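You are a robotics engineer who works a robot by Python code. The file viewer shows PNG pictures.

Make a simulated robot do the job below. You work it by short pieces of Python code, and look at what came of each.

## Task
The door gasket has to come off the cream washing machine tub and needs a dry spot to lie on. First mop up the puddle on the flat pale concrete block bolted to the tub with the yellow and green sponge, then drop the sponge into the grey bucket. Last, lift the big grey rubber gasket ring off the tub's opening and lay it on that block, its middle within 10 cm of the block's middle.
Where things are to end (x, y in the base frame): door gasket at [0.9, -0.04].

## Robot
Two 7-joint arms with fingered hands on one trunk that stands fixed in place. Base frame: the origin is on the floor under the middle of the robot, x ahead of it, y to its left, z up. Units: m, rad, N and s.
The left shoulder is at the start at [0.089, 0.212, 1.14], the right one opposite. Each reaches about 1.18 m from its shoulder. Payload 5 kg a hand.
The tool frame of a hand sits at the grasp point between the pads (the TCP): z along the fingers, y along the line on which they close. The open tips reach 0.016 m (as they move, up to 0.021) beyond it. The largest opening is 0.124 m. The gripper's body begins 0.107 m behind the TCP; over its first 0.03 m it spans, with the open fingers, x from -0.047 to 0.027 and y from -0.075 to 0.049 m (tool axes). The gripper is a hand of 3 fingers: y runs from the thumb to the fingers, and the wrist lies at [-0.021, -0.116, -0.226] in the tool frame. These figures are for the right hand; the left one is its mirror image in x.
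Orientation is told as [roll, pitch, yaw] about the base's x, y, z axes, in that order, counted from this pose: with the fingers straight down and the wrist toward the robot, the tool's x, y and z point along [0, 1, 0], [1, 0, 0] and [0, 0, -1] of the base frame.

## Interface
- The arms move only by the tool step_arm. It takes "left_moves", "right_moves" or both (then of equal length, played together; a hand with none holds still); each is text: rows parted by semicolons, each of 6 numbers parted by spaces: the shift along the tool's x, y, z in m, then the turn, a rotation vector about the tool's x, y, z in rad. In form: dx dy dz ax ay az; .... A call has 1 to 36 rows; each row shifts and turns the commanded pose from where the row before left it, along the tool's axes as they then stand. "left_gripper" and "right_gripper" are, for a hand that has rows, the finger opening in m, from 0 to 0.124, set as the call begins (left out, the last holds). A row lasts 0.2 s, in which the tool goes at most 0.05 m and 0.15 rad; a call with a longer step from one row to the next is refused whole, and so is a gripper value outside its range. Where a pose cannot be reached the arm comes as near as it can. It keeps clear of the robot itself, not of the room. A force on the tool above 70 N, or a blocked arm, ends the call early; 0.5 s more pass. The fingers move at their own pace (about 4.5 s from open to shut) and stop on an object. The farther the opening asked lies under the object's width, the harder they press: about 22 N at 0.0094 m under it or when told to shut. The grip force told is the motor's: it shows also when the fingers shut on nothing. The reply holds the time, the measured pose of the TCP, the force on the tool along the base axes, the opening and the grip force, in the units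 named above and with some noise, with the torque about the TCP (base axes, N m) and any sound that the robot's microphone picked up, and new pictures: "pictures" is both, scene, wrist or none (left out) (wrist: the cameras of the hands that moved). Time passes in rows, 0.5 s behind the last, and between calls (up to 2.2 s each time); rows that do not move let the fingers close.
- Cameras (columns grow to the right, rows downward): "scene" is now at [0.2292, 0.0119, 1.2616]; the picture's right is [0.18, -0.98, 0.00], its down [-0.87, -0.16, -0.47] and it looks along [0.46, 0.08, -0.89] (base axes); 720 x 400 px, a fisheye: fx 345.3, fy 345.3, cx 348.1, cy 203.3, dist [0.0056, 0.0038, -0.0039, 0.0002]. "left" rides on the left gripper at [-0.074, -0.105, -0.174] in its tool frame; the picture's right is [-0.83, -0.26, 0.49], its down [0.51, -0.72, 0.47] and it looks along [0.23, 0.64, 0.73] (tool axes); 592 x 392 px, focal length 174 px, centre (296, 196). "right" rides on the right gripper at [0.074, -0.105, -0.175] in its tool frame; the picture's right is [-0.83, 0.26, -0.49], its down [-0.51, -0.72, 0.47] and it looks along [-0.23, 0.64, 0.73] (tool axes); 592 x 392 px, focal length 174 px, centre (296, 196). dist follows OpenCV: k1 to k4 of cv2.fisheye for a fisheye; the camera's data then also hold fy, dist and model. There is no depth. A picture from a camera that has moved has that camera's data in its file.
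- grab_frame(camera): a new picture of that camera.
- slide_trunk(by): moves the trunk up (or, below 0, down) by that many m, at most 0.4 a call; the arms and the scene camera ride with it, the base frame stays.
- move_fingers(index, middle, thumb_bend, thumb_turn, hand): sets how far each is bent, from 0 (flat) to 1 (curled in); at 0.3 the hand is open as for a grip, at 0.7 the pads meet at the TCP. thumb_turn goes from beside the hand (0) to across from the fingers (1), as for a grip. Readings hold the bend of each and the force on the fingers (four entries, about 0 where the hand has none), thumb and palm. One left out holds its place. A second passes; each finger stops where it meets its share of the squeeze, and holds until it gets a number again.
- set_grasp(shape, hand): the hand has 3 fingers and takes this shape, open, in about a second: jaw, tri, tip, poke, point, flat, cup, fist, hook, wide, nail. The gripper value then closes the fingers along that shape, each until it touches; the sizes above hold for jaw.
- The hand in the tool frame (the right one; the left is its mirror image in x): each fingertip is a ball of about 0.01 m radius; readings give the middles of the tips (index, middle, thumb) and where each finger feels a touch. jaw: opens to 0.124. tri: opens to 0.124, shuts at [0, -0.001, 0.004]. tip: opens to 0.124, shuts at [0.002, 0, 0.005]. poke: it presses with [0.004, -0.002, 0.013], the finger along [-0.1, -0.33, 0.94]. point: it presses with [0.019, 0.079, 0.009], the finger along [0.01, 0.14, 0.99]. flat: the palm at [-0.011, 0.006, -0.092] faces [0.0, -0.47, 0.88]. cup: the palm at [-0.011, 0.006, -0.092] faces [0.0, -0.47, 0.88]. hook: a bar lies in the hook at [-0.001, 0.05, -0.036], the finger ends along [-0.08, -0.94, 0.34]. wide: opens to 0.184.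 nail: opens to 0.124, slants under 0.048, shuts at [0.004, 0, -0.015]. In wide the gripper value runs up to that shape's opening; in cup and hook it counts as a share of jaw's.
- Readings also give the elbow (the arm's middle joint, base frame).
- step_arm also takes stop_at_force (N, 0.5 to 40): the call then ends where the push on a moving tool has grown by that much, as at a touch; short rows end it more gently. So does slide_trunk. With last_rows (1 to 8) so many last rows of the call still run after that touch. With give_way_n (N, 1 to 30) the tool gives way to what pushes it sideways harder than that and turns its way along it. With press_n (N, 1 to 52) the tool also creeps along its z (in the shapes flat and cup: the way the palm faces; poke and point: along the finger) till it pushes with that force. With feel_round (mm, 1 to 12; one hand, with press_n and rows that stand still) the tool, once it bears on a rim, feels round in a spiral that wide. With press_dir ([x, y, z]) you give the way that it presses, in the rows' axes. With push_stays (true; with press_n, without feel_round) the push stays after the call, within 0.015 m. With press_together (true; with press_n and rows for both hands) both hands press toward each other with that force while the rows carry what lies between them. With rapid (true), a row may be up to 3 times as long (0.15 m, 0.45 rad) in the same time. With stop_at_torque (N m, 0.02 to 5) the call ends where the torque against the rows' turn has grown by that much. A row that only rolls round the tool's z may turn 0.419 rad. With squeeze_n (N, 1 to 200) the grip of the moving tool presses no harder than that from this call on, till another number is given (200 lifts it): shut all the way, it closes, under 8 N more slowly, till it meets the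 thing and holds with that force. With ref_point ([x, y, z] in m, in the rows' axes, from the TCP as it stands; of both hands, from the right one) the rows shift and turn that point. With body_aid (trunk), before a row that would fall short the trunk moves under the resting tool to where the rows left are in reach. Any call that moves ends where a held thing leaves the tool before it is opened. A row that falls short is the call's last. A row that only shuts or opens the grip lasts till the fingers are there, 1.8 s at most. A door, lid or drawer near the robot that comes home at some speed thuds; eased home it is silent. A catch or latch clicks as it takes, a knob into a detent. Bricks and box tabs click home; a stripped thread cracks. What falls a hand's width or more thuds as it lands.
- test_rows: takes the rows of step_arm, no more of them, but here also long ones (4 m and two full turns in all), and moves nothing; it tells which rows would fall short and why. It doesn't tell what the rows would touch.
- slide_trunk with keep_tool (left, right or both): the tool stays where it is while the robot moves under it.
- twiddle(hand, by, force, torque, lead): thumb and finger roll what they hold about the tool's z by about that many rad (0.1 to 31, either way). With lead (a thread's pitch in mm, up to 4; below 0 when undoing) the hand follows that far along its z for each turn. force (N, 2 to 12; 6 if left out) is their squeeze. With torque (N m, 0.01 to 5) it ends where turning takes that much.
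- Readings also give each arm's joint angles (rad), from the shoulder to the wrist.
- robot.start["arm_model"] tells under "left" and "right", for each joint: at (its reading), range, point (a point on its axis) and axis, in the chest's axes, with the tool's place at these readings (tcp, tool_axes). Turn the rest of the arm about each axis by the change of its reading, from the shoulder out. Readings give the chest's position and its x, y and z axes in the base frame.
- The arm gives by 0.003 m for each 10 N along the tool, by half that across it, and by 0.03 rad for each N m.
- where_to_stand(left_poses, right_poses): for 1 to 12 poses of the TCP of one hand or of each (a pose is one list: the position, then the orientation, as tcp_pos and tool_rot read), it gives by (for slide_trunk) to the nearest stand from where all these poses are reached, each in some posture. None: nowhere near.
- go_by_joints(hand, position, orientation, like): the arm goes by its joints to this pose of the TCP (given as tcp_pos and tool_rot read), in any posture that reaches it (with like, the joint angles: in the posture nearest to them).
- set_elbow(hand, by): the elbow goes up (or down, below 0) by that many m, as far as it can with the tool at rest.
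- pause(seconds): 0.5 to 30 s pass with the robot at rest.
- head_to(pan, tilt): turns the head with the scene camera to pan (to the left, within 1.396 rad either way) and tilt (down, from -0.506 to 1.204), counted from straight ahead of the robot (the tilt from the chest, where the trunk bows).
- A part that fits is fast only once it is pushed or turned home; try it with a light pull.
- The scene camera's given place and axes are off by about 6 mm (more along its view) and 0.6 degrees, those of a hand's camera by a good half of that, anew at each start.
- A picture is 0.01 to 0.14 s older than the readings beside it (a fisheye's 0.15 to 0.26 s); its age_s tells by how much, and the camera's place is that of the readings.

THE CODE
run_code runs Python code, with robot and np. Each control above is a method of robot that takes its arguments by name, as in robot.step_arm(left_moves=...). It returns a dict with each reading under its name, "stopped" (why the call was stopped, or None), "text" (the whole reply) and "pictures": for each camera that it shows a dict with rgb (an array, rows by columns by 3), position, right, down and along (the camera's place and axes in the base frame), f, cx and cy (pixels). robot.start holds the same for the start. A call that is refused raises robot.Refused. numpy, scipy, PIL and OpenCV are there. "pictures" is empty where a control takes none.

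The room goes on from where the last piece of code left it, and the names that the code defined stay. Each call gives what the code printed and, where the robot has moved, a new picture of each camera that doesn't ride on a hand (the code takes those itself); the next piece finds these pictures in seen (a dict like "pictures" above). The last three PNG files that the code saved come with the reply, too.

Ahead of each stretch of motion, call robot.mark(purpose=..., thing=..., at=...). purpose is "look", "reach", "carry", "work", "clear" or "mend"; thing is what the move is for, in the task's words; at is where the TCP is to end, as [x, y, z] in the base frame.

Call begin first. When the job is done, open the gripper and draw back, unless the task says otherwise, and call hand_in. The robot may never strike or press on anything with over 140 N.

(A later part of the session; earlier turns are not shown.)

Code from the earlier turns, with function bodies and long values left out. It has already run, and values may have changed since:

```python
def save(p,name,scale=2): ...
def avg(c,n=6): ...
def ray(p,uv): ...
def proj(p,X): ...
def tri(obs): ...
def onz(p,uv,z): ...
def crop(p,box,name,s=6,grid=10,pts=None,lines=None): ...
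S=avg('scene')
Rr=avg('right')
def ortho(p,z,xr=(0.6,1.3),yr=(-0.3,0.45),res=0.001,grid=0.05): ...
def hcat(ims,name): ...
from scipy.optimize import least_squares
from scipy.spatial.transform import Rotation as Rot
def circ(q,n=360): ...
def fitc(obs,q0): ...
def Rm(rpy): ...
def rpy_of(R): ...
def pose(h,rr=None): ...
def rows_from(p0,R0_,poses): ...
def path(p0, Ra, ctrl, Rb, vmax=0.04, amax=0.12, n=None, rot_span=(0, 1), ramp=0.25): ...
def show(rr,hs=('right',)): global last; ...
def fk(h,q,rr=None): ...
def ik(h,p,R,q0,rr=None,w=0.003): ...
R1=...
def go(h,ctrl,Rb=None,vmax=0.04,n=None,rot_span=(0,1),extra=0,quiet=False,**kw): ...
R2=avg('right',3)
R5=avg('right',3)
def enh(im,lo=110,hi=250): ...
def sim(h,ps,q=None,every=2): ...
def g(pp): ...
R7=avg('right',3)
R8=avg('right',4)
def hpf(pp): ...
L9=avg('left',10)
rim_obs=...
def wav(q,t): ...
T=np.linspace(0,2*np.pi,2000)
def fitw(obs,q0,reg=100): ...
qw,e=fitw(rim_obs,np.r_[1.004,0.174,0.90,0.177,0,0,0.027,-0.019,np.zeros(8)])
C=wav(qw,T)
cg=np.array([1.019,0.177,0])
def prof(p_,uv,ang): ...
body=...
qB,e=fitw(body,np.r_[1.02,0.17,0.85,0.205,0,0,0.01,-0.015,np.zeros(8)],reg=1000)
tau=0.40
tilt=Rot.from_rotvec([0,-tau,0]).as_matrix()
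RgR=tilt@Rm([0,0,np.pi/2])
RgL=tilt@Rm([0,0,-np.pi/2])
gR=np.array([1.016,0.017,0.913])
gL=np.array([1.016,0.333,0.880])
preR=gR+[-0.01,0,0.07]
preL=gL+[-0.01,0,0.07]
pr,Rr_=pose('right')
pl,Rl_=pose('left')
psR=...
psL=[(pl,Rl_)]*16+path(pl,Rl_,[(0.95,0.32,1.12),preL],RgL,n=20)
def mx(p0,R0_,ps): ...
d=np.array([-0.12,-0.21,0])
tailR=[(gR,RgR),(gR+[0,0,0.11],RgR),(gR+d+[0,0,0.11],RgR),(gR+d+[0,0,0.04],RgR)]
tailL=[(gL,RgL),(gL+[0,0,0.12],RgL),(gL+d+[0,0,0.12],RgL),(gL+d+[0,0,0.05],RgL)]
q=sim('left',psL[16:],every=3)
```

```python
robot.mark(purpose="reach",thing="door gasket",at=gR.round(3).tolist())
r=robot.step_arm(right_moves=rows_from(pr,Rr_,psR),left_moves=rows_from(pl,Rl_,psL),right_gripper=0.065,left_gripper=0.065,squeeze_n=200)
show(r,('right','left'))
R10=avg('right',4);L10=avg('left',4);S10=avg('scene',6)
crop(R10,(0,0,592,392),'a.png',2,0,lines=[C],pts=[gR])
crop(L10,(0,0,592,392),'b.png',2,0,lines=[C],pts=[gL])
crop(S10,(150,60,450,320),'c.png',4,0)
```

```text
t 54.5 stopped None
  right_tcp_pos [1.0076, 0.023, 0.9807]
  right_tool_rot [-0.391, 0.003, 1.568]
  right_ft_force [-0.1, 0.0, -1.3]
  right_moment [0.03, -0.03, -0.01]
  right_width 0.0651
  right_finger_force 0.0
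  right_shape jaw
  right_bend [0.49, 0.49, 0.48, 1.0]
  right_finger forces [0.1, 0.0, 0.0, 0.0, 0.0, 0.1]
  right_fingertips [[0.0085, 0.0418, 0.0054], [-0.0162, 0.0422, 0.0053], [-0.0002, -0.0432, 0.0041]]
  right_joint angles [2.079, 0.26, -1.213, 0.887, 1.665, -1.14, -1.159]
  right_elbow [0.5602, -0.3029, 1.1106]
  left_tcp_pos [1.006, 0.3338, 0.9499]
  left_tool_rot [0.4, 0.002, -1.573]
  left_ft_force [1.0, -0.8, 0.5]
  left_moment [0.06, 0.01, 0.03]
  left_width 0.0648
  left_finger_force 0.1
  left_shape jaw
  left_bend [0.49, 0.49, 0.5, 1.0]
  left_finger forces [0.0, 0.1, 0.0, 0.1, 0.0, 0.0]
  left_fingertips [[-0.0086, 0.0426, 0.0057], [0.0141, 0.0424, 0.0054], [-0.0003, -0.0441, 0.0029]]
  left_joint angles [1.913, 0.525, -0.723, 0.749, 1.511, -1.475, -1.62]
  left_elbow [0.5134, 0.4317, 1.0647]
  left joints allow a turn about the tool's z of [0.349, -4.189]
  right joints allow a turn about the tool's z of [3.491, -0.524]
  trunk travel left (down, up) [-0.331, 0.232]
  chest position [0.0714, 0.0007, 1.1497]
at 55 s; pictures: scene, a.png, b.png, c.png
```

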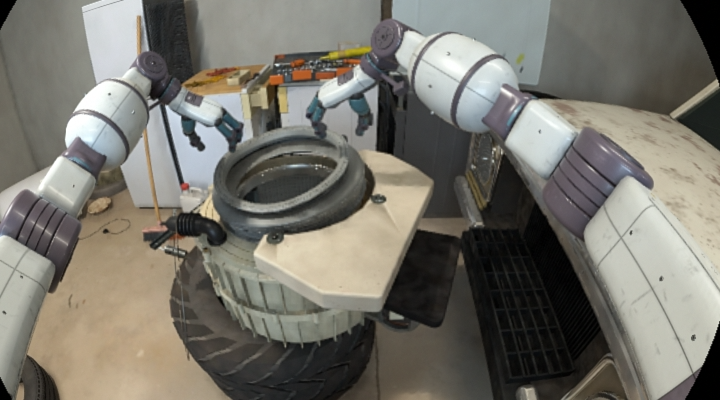

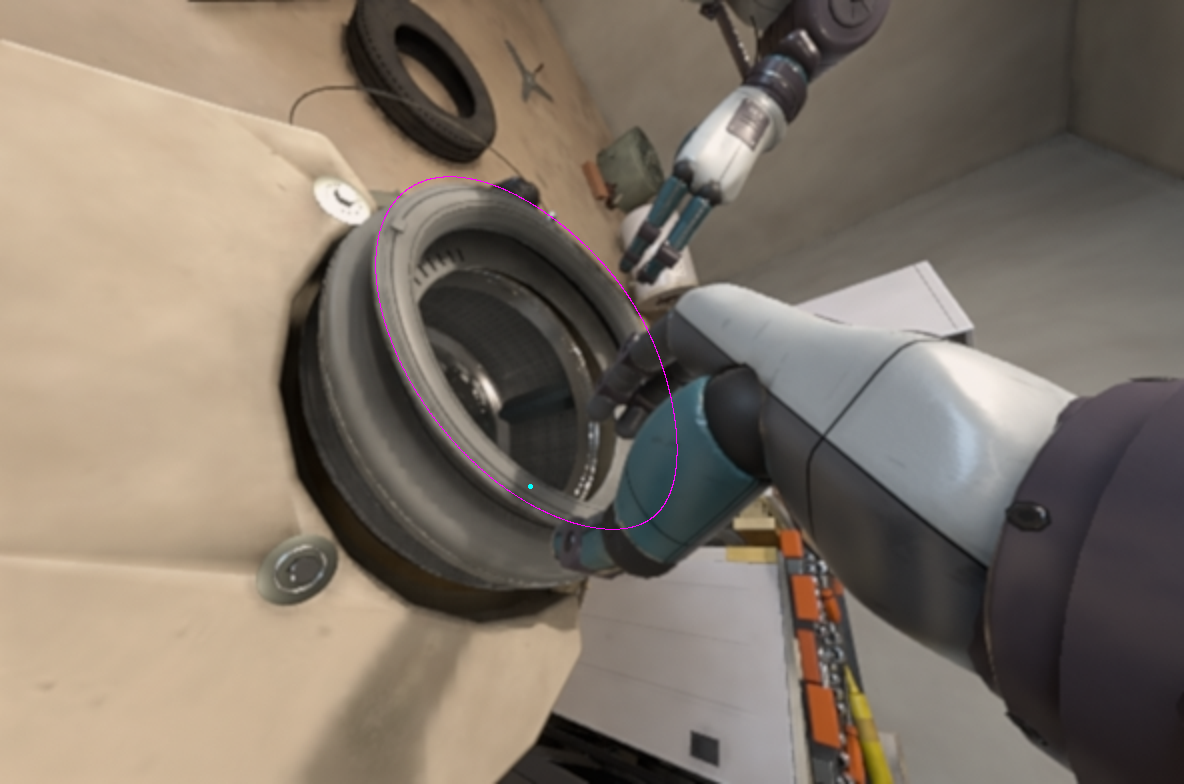

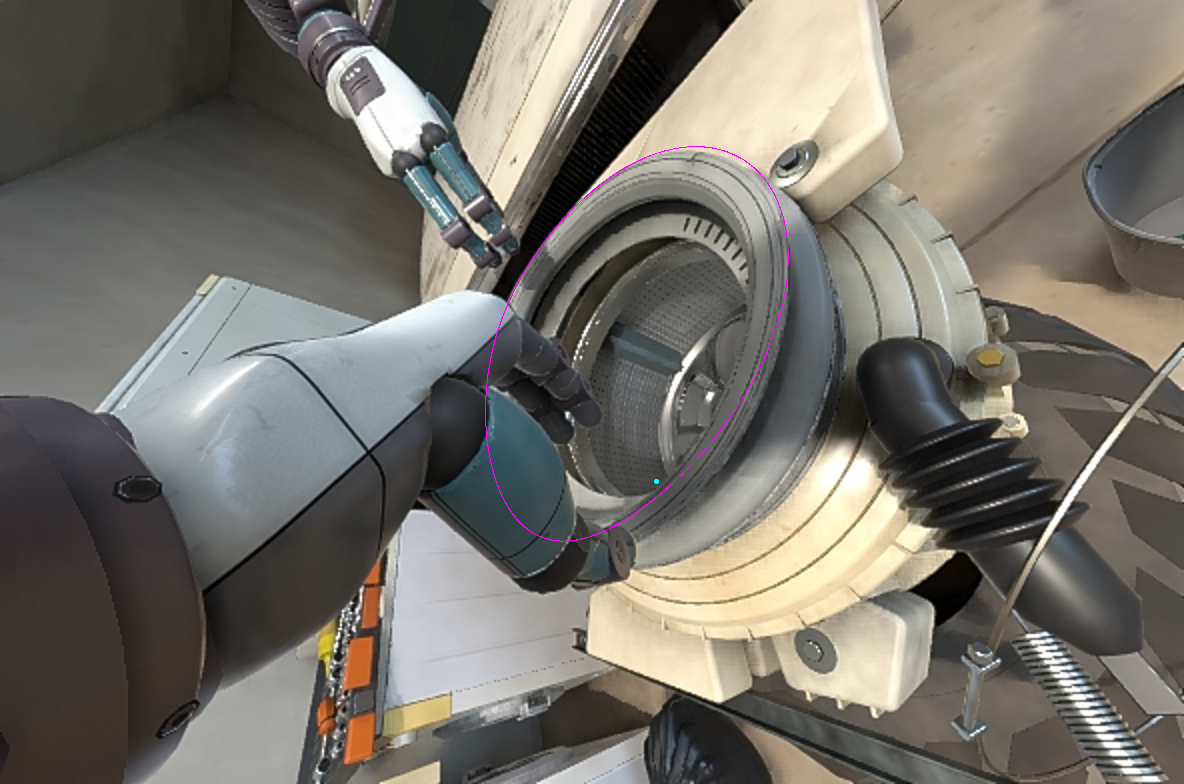

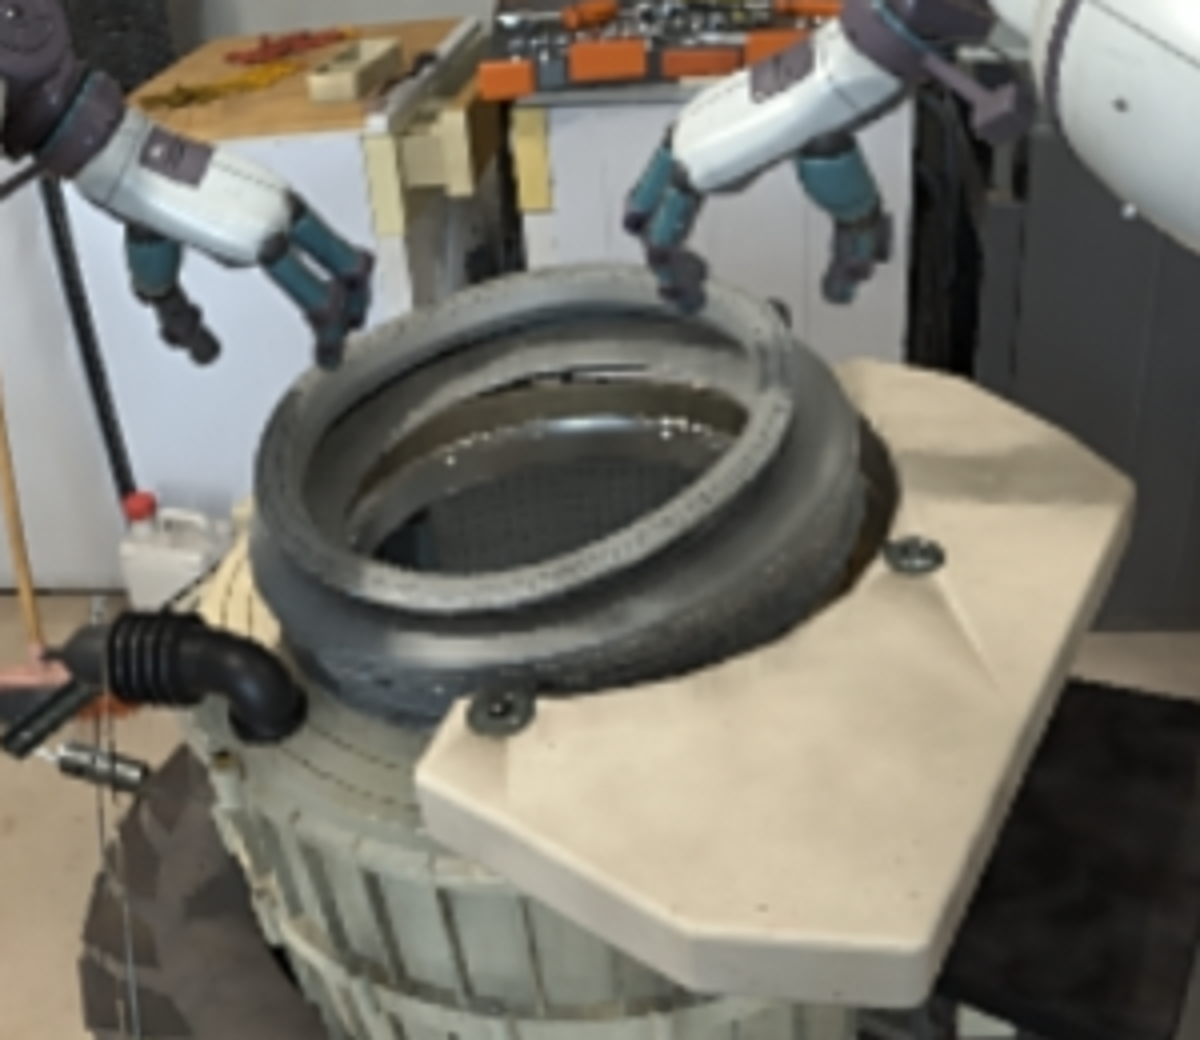

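```python
crop(L10,(240,60,440,300),'a.png',6,10,lines=[C],pts=[gL])
crop(R10,(135,80,335,310),'b.png',6,10,lines=[C],pts=[gR])
```

```text
at 55 s; pictures: a.png, b.png
```

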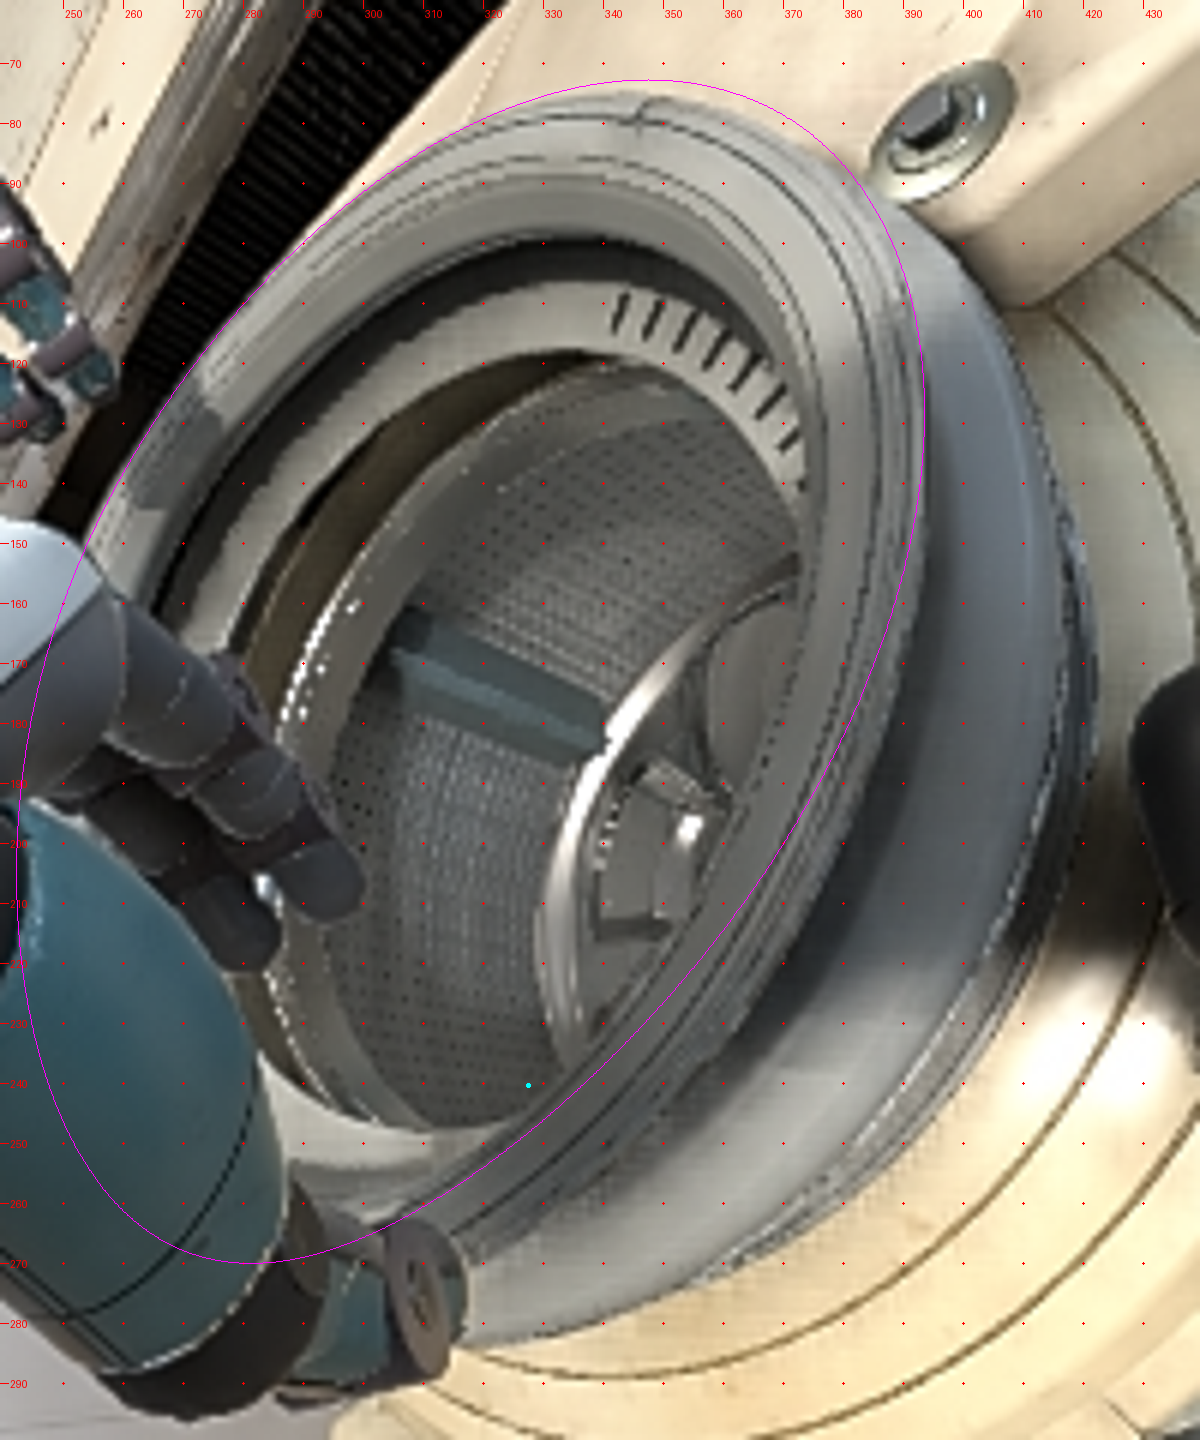

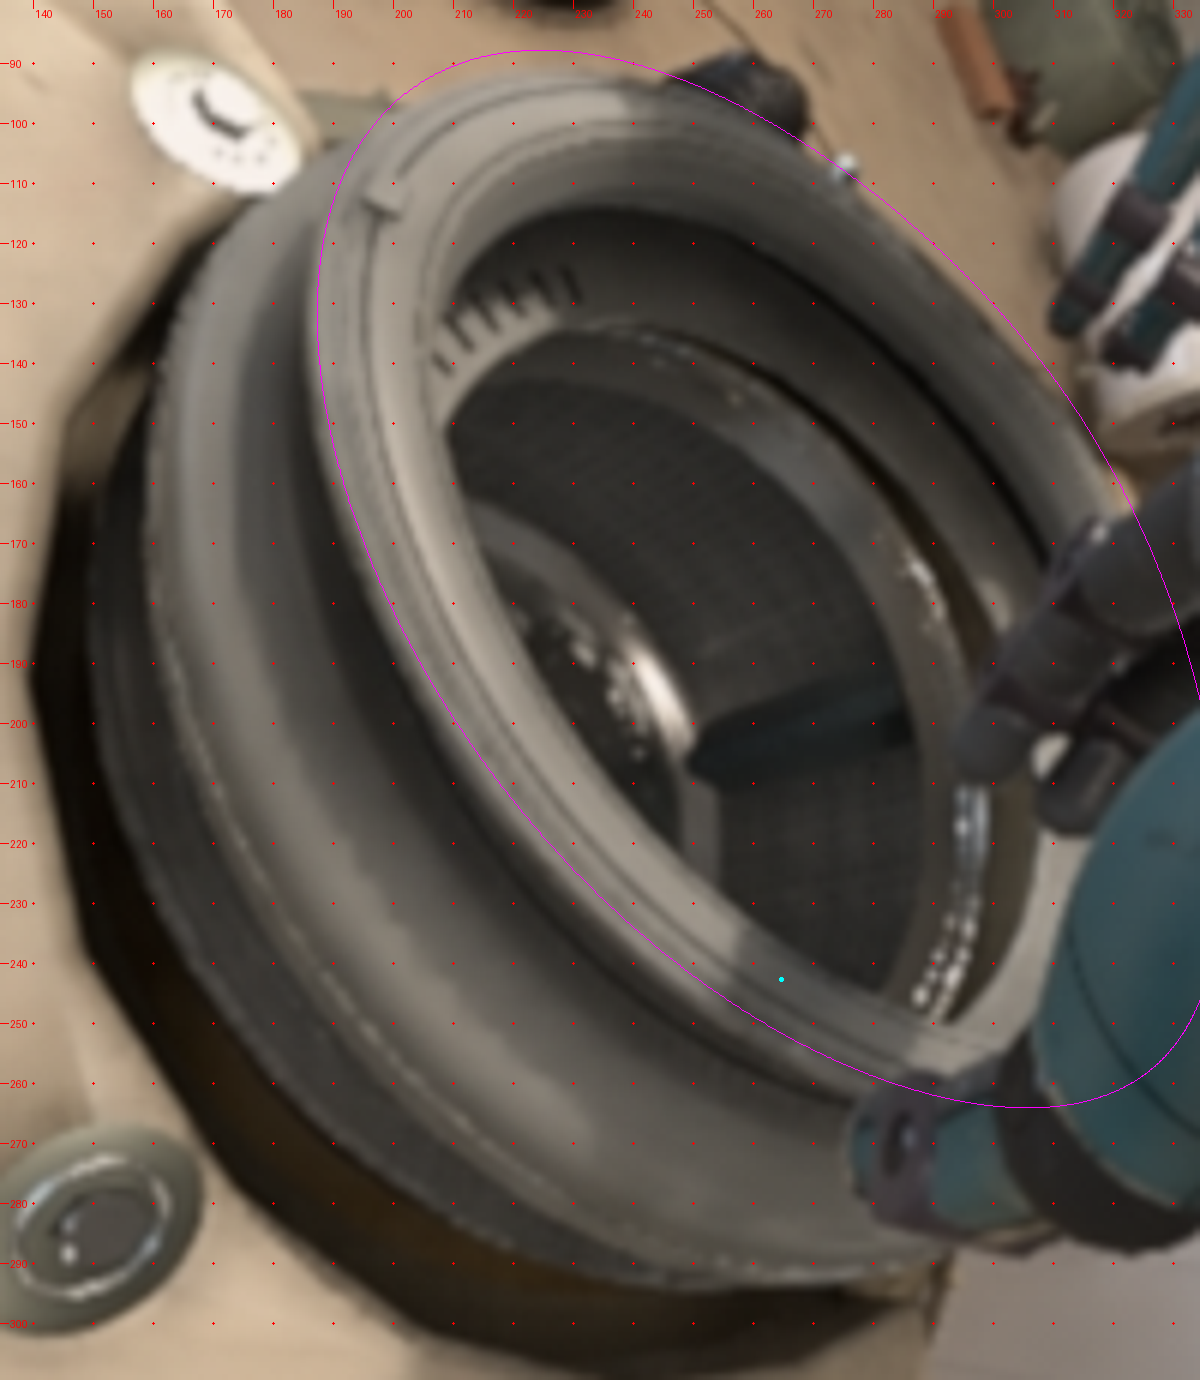

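```python
rim2=rim_obs+[(L10,[(256,145),(275,116),(300,92),(320,79),(340,75),(360,78),(378,89),(390,110),(394.5,135),(393,162),(385,190),(370,217),(355,238),(338,257),(322,269)],1),
(R10,[(225,92.5),(205,98),(192,112),(186,135),(189,165),(200,191),(220,220),(245,244),(270,257),(250,95),(275,110),(300,134),(320,161)],1)]
qw2,e=fitw(rim2,qw);print(qw2,e)
for a in range(-180,180,15): print(a,wav(qw2,np.radians(a)))
C=wav(qw2,T)
crop(L10,(240,60,440,300),'a.png',4,0,lines=[C])
crop(R10,(135,80,335,310),'b.png',4,0,lines=[C])
print('boltA',tri([(L9,(372.8,226)),(L10,(393.5,78.5)),(R10,(172,97)),(R7,(151.5,124.5)),(R8,(508,137))]))
print('tab',tri([(L10,(349,77)),(R10,(199,111.5)),(Rr,(48.5,133)),(R5,(288.5,96.5)),(R7,(211,86.5)),(R8,(570.5,131.5))]))
```

```text
[ 1.0204  0.1814  0.8979  0.1879  0.0079  0.007   0.0143 -0.0214 -0.0034
 -0.001  -0.0002 -0.0009  0.001   0.      0.0234  0.0223] 1.1830636728820574
-180 [0.8256 0.1814 0.8804]
-165 [0.8296 0.1302 0.887 ]
-150 [0.849  0.0824 0.8946]
-135 [0.8821 0.0431 0.9024]
-120 [0.9249 0.016  0.9099]
-105 [0.9724 0.0024 0.9165]
-90 [1.0204 0.0014 0.9218]
-75 [1.0661 0.0106 0.9252]
-60 [1.1088 0.0282 0.9264]
-45 [1.1477 0.054  0.925 ]
-30 [1.1812 0.0885 0.9211]
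-15 [1.2057 0.1317 0.9154]
0 [1.2171 0.1814 0.9087]
15 [1.2126 0.2329 0.902 ]
30 [1.1918 0.2803 0.8961]
45 [1.1577 0.3187 0.8914]
60 [1.1149 0.345  0.8876]
75 [1.0679 0.3589 0.8842]
90 [1.0204 0.3613 0.8809]
105 [0.9742 0.3535 0.8776]
120 [0.9309 0.3362 0.8747]
135 [0.892  0.3098 0.873 ]
150 [0.8595 0.2743 0.8731]
165 [0.8363 0.2307 0.8757]
boltA (array([0.7947, 0.1574, 0.8416]), [[-1.3, -0.5], [-1.2, -2.1], [2.5, -2.0], [1.3, 4.0], [-2.7, 2.1]])
tab (array([0.8393, 0.1258, 0.8968]), [[-5.3, -0.5], [3.0, -1.7], [-0.4, 1.9], [-1.4, 1.2], [-0.8, 1.5], [-4.4, 0.3]])
at 55 s; pictures: a.png, b.png
```

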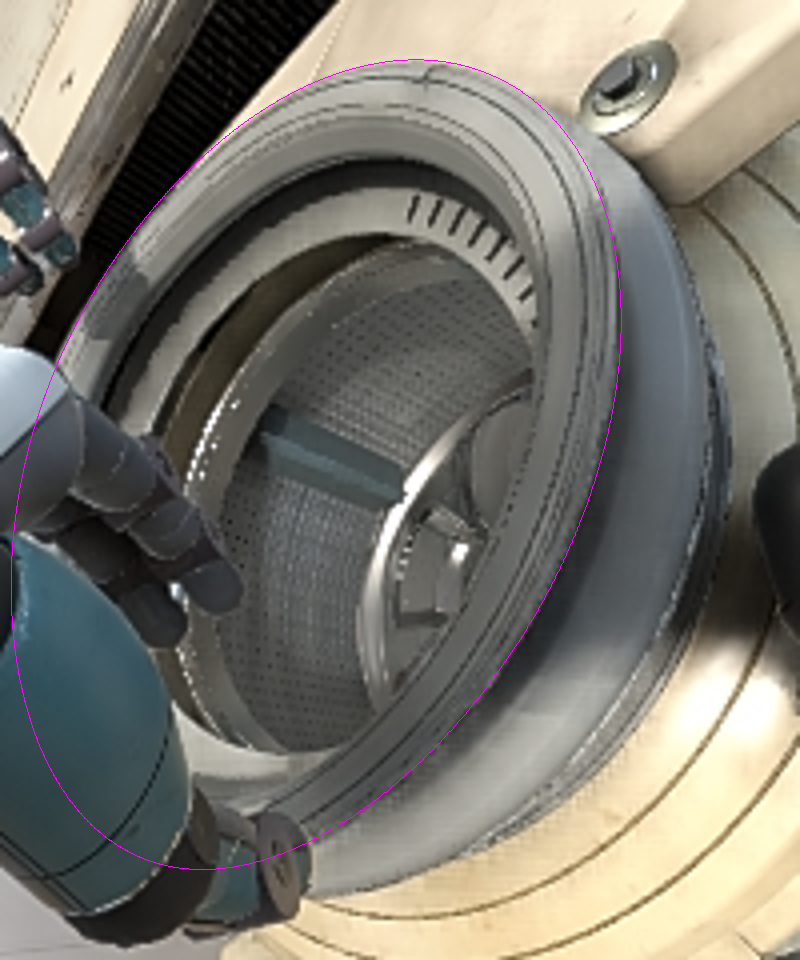

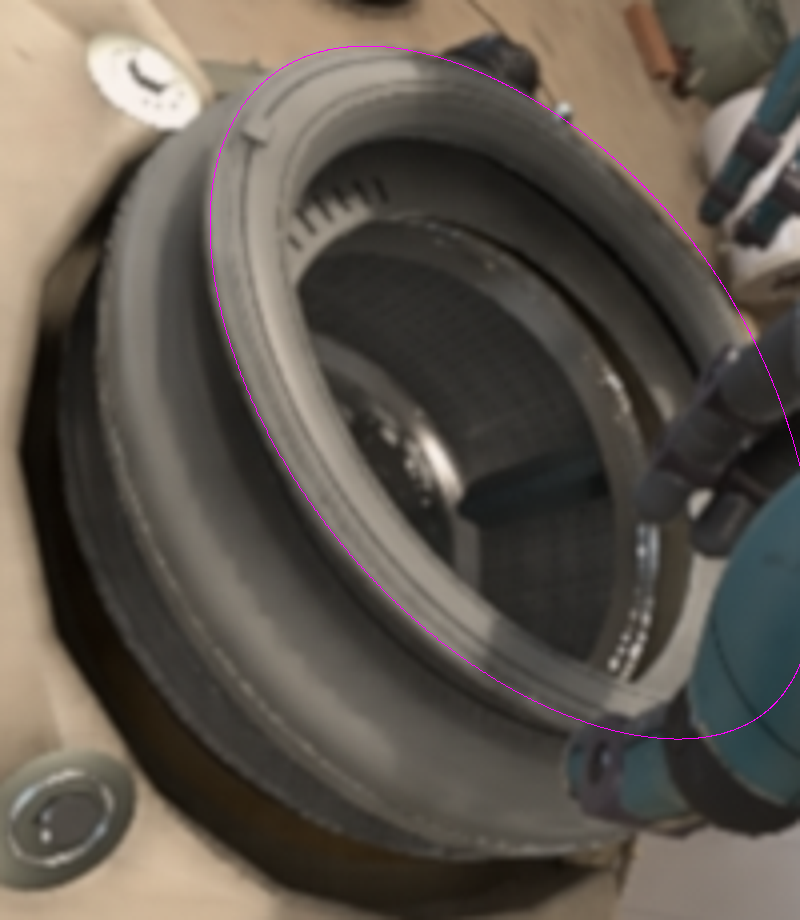

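```python
def go2(cR,cL,RR=None,RL=None,n=8,extra=0,**kw):
    pr,Rr_=pose('right');pl,Rl_=pose('left')
    a=path(pr,Rr_,cR,Rr_ if RR is None else RR,n=n);b=path(pl,Rl_,cL,Rl_ if RL is None else RL,n=n)
    a+=[a[-1]]*extra;b+=[b[-1]]*extra
    rr=robot.step_arm(right_moves=rows_from(pr,Rr_,a),left_moves=rows_from(pl,Rl_,b),**kw);show(rr,('right','left'));return rr
gR=np.array([1.016,0.015,0.913]);gL=np.array([1.018,0.345,0.872])
print(robot.test_rows(right_moves=rows_from(*pose('right'),[(gR,RgR),(gR+[0,0,.1],RgR)]),left_moves=rows_from(*pose('left'),[(gL,RgL),(gL+[0,0,.12],RgL)]))['text'])
r=go2([gR],[gL],RgR,RgL,n=7,right_gripper=0.055,left_gripper=0.055)
R11=avg('right',3);L11=avg('left',3);S11=avg('scene',6)
crop(R11,(120,30,420,330),'a.png',4,0)
crop(L11,(170,30,470,330),'b.png',4,0)
crop(S11,(170,90,400,260),'c.png',6,0)
```

```text
every row is in reach
left fingertips at the last pose, as now bent (base frame): [[1.013, 0.303, 0.985], [1.034, 0.303, 0.994], [1.02, 0.389, 0.99]]
right fingertips at the last pose, as now bent (base frame): [[1.01, 0.056, 1.005], [1.032, 0.056, 1.015], [1.017, -0.03, 1.009]]
t 56.4 stopped None
  right_tcp_pos [1.0139, 0.0154, 0.9133]
  right_tool_rot [-0.401, 0.001, 1.568]
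  right_ft_force [-0.4, 0.4, 0.0]
  right_moment [0.04, 0.03, 0.0]
  right_width 0.0547
  right_finger_force 0.1
  right_shape jaw
  right_bend [0.52, 0.52, 0.52, 1.0]
  right_finger forces [0.1, 0.0, 0.0, 0.0, 0.1, 0.0]
  right_fingertips [[0.0079, 0.0371, 0.0048], [-0.0159, 0.037, 0.0044], [-0.0001, -0.0399, 0.0037]]
  right_joint angles [2.004, 0.265, -1.222, 0.874, 1.655, -1.073, -1.218]
  right_elbow [0.5567, -0.3056, 1.0798]
  left_tcp_pos [1.0185, 0.3457, 0.8728]
  left_tool_rot [0.4, -0.001, -1.569]
  left_ft_force [-0.9, 0.1, -0.2]
  left_moment [0.0, -0.02, 0.0]
  left_width 0.0544
  left_finger_force 0.0
  left_shape jaw
  left_bend [0.53, 0.53, 0.52, 1.0]
  left_finger forces [0.1, 0.0, 0.0, 0.1, 0.1, 0.1]
  left_fingertips [[-0.0084, 0.0356, 0.0056], [0.015, 0.0369, 0.0053], [-0.0007, -0.0378, 0.0032]]
  left_joint angles [1.864, 0.485, -0.703, 0.62, 1.496, -1.414, -1.749]
  left_elbow [0.5094, 0.4145, 1.039]
  left joints allow a turn about the tool's z of [0.175, -4.014]
  right joints allow a turn about the tool's z of [3.491, -0.524]
  trunk travel left (down, up) [-0.331, 0.232]
  chest position [0.0713, 0.0009, 1.1498]
at 56 s; pictures: scene, a.png, b.png, c.png
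```

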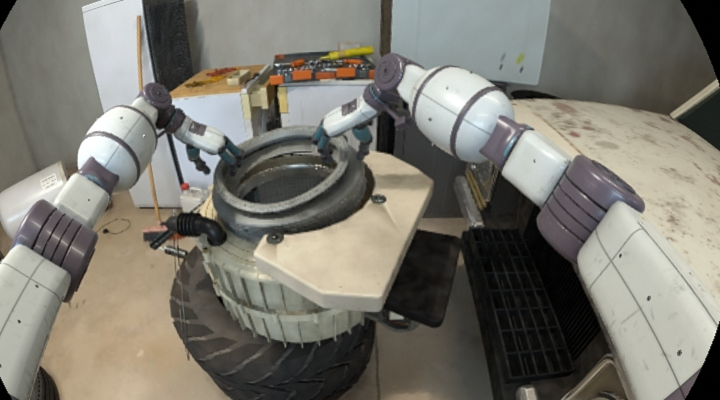

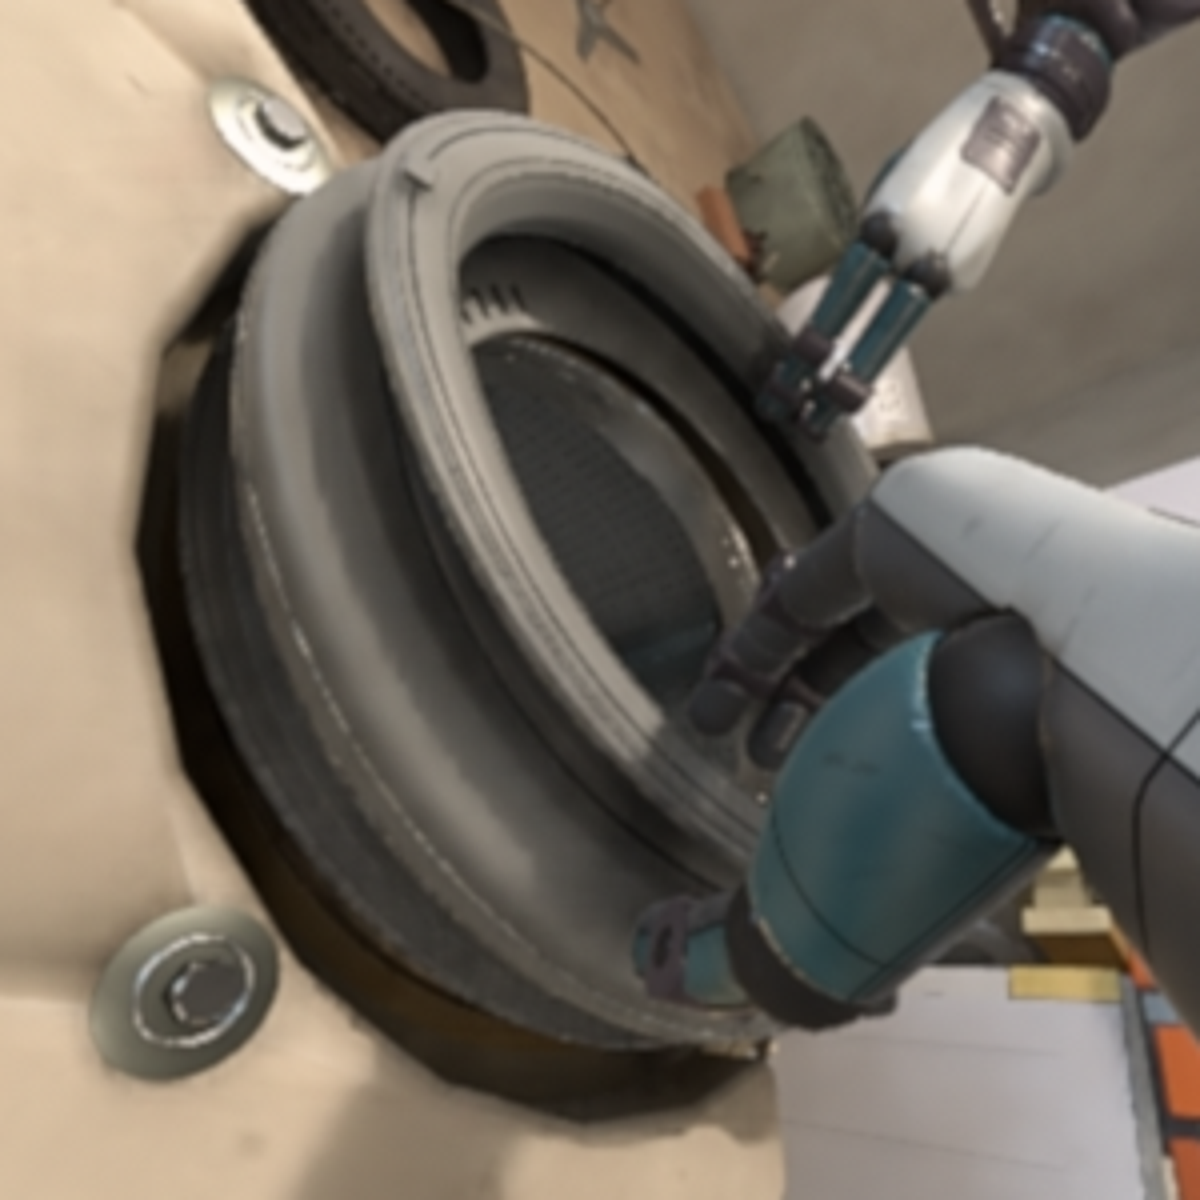

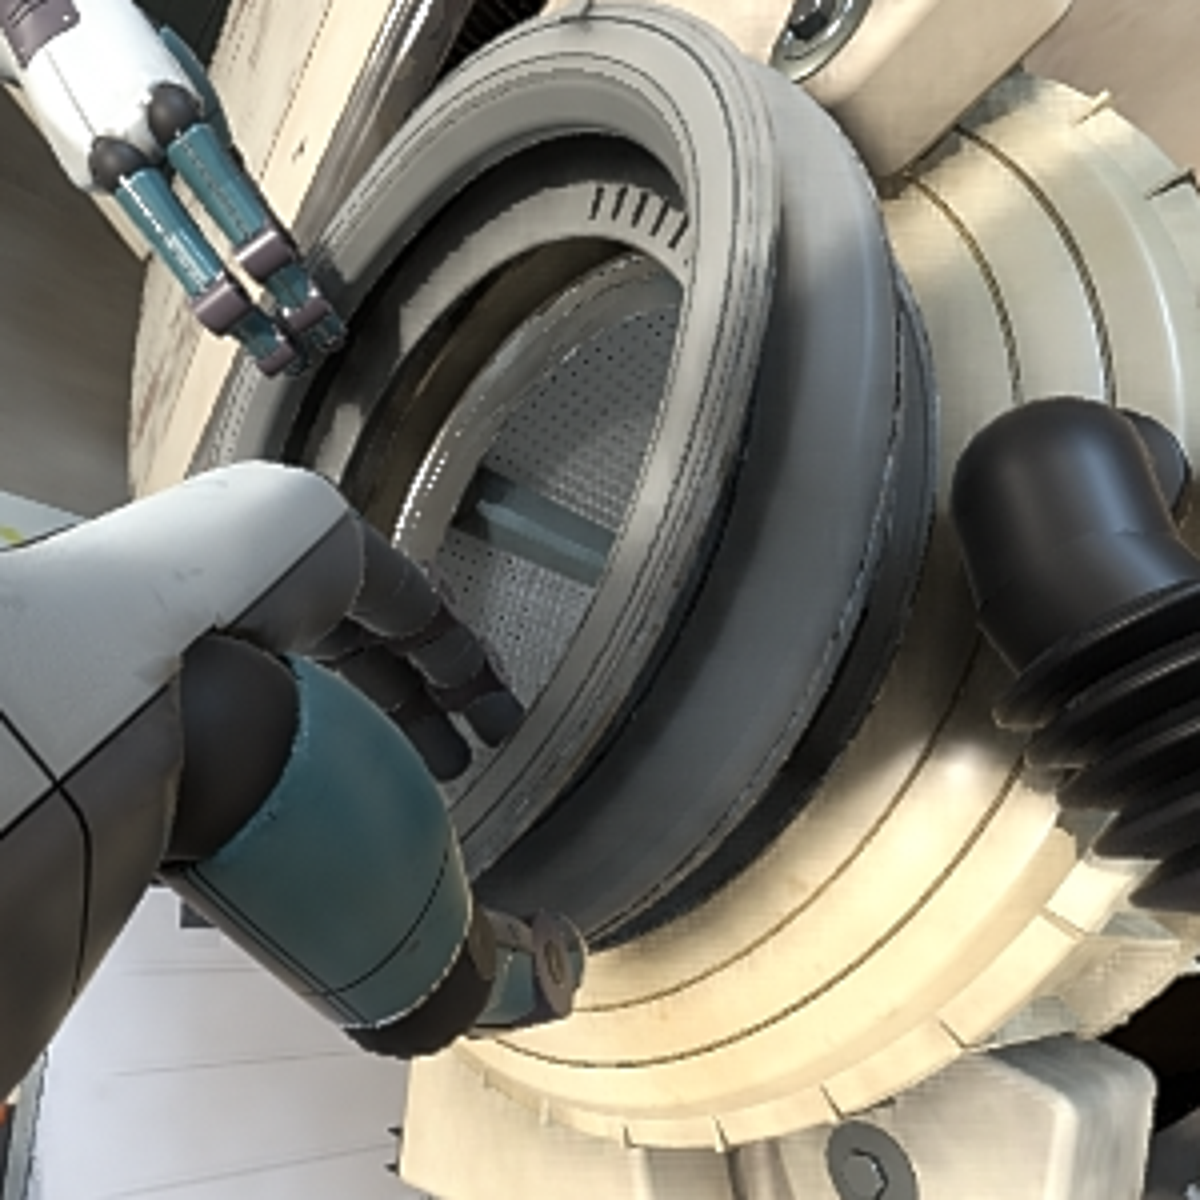

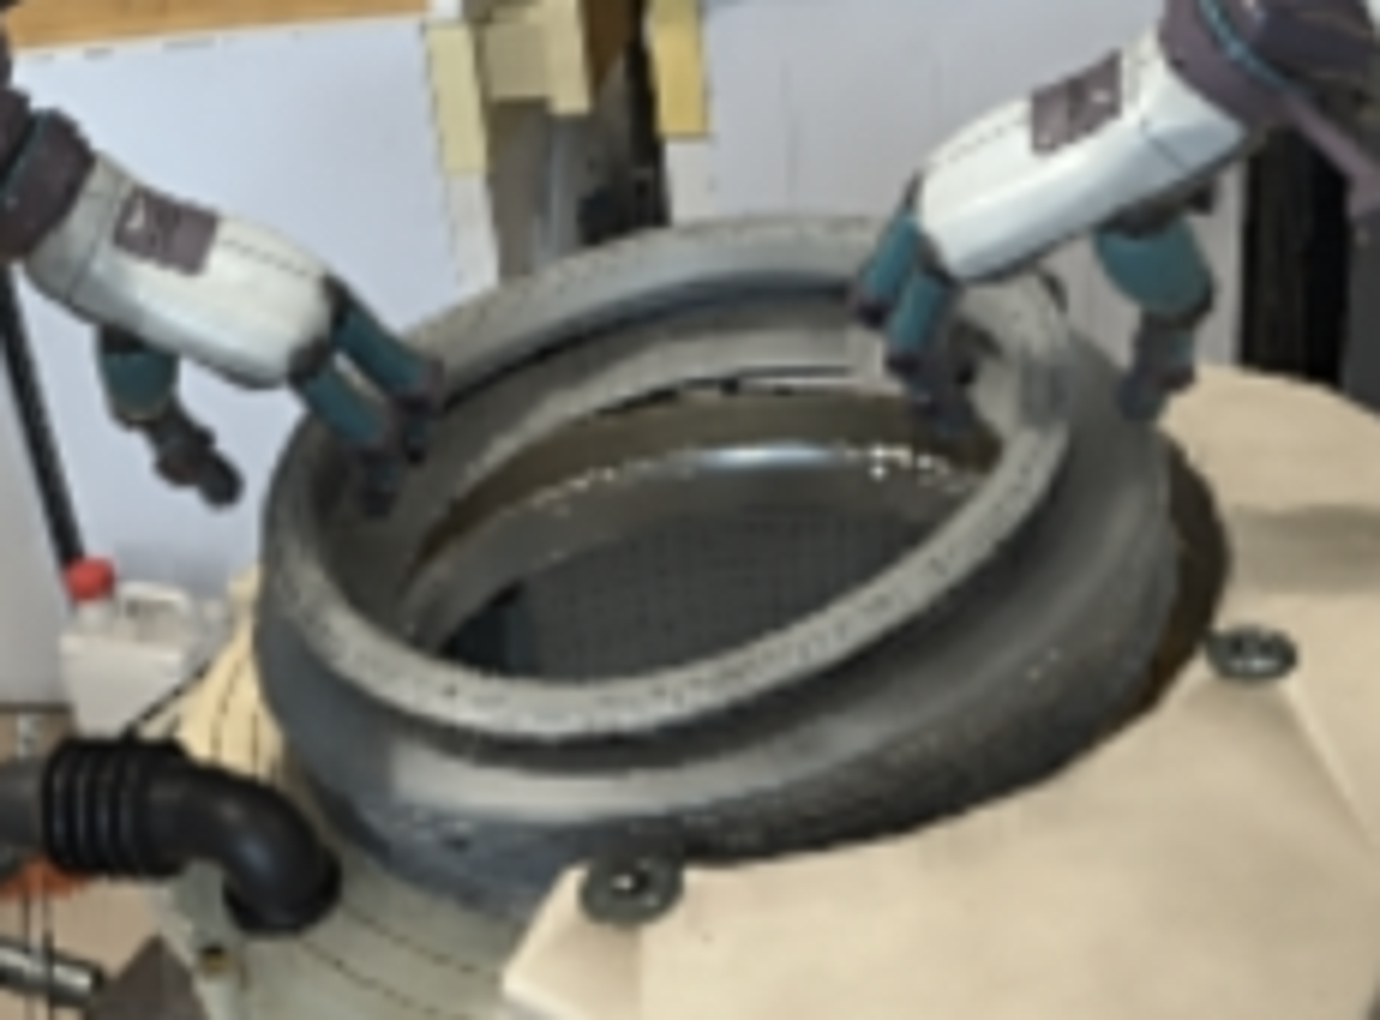

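```python
rows='0 0.0015 0.001 0 0 0; 0 0.0015 0.001 0 0 0; '+'; '.join(['0 0 0 0 0 0']*6)
r=robot.step_arm(right_moves=rows,left_moves=rows,right_gripper=0.0,left_gripper=0.0)
show(r,('right','left'))
R12=avg('right',3);L12=avg('left',3);S12=avg('scene',6)
crop(R12,(120,30,420,330),'a.png',4,0)
crop(L12,(170,30,470,330),'b.png',4,0)
crop(S12,(170,90,400,260),'c.png',6,0)
```

```text
t 58.5 stopped None
  right_tcp_pos [1.0156, 0.0182, 0.9122]
  right_tool_rot [-0.4, 0.002, 1.571]
  right_ft_force [-0.2, 3.2, 0.6]
  right_mean force [0.11, 0.93, 0.11]
  right_moment [0.08, 0.0, 0.06]
  right_width 0.0081
  right_finger_force 19.5
  right_shape jaw
  right_bend [0.64, 0.65, 0.67, 1.0]
  right_finger forces [0.0, 0.0, 0.0, 0.1, 0.1, 0.1]
  right_fingertips [[0.0083, 0.016, 0.0055], [-0.0164, 0.017, 0.0053], [-0.0006, -0.0196, 0.0051]]
  right_joint angles [2.002, 0.258, -1.218, 0.867, 1.656, -1.072, -1.222]
  right_elbow [0.5562, -0.3001, 1.0808]
  left_tcp_pos [1.0197, 0.3417, 0.8726]
  left_tool_rot [0.402, -0.002, -1.571]
  left_ft_force [-1.1, -2.7, 0.9]
  left_mean force [-0.06, -2.59, 0.51]
  left_moment [-0.04, -0.04, -0.02]
  left_width 0.0213
  left_finger_force 0.0
  left_shape jaw
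  left_bend [0.6, 0.62, 0.64, 1.0]
  left_finger forces [0.0, 0.0, 0.0, 0.0, 0.0, 0.0]
  left_fingertips [[-0.0092, 0.0249, 0.0045], [0.0147, 0.0208, 0.0062], [-0.0003, -0.0197, 0.0044]]
  left_joint angles [1.868, 0.485, -0.731, 0.618, 1.518, -1.401, -1.749]
  left_elbow [0.5128, 0.4118, 1.0417]
  left joints allow a turn about the tool's z of [0.175, -4.014]
  right joints allow a turn about the tool's z of [3.491, -0.524]
  trunk travel left (down, up) [-0.331, 0.232]
  chest position [0.0719, -0.0003, 1.1496]
at 59 s; pictures: scene, a.png, b.png, c.png
```

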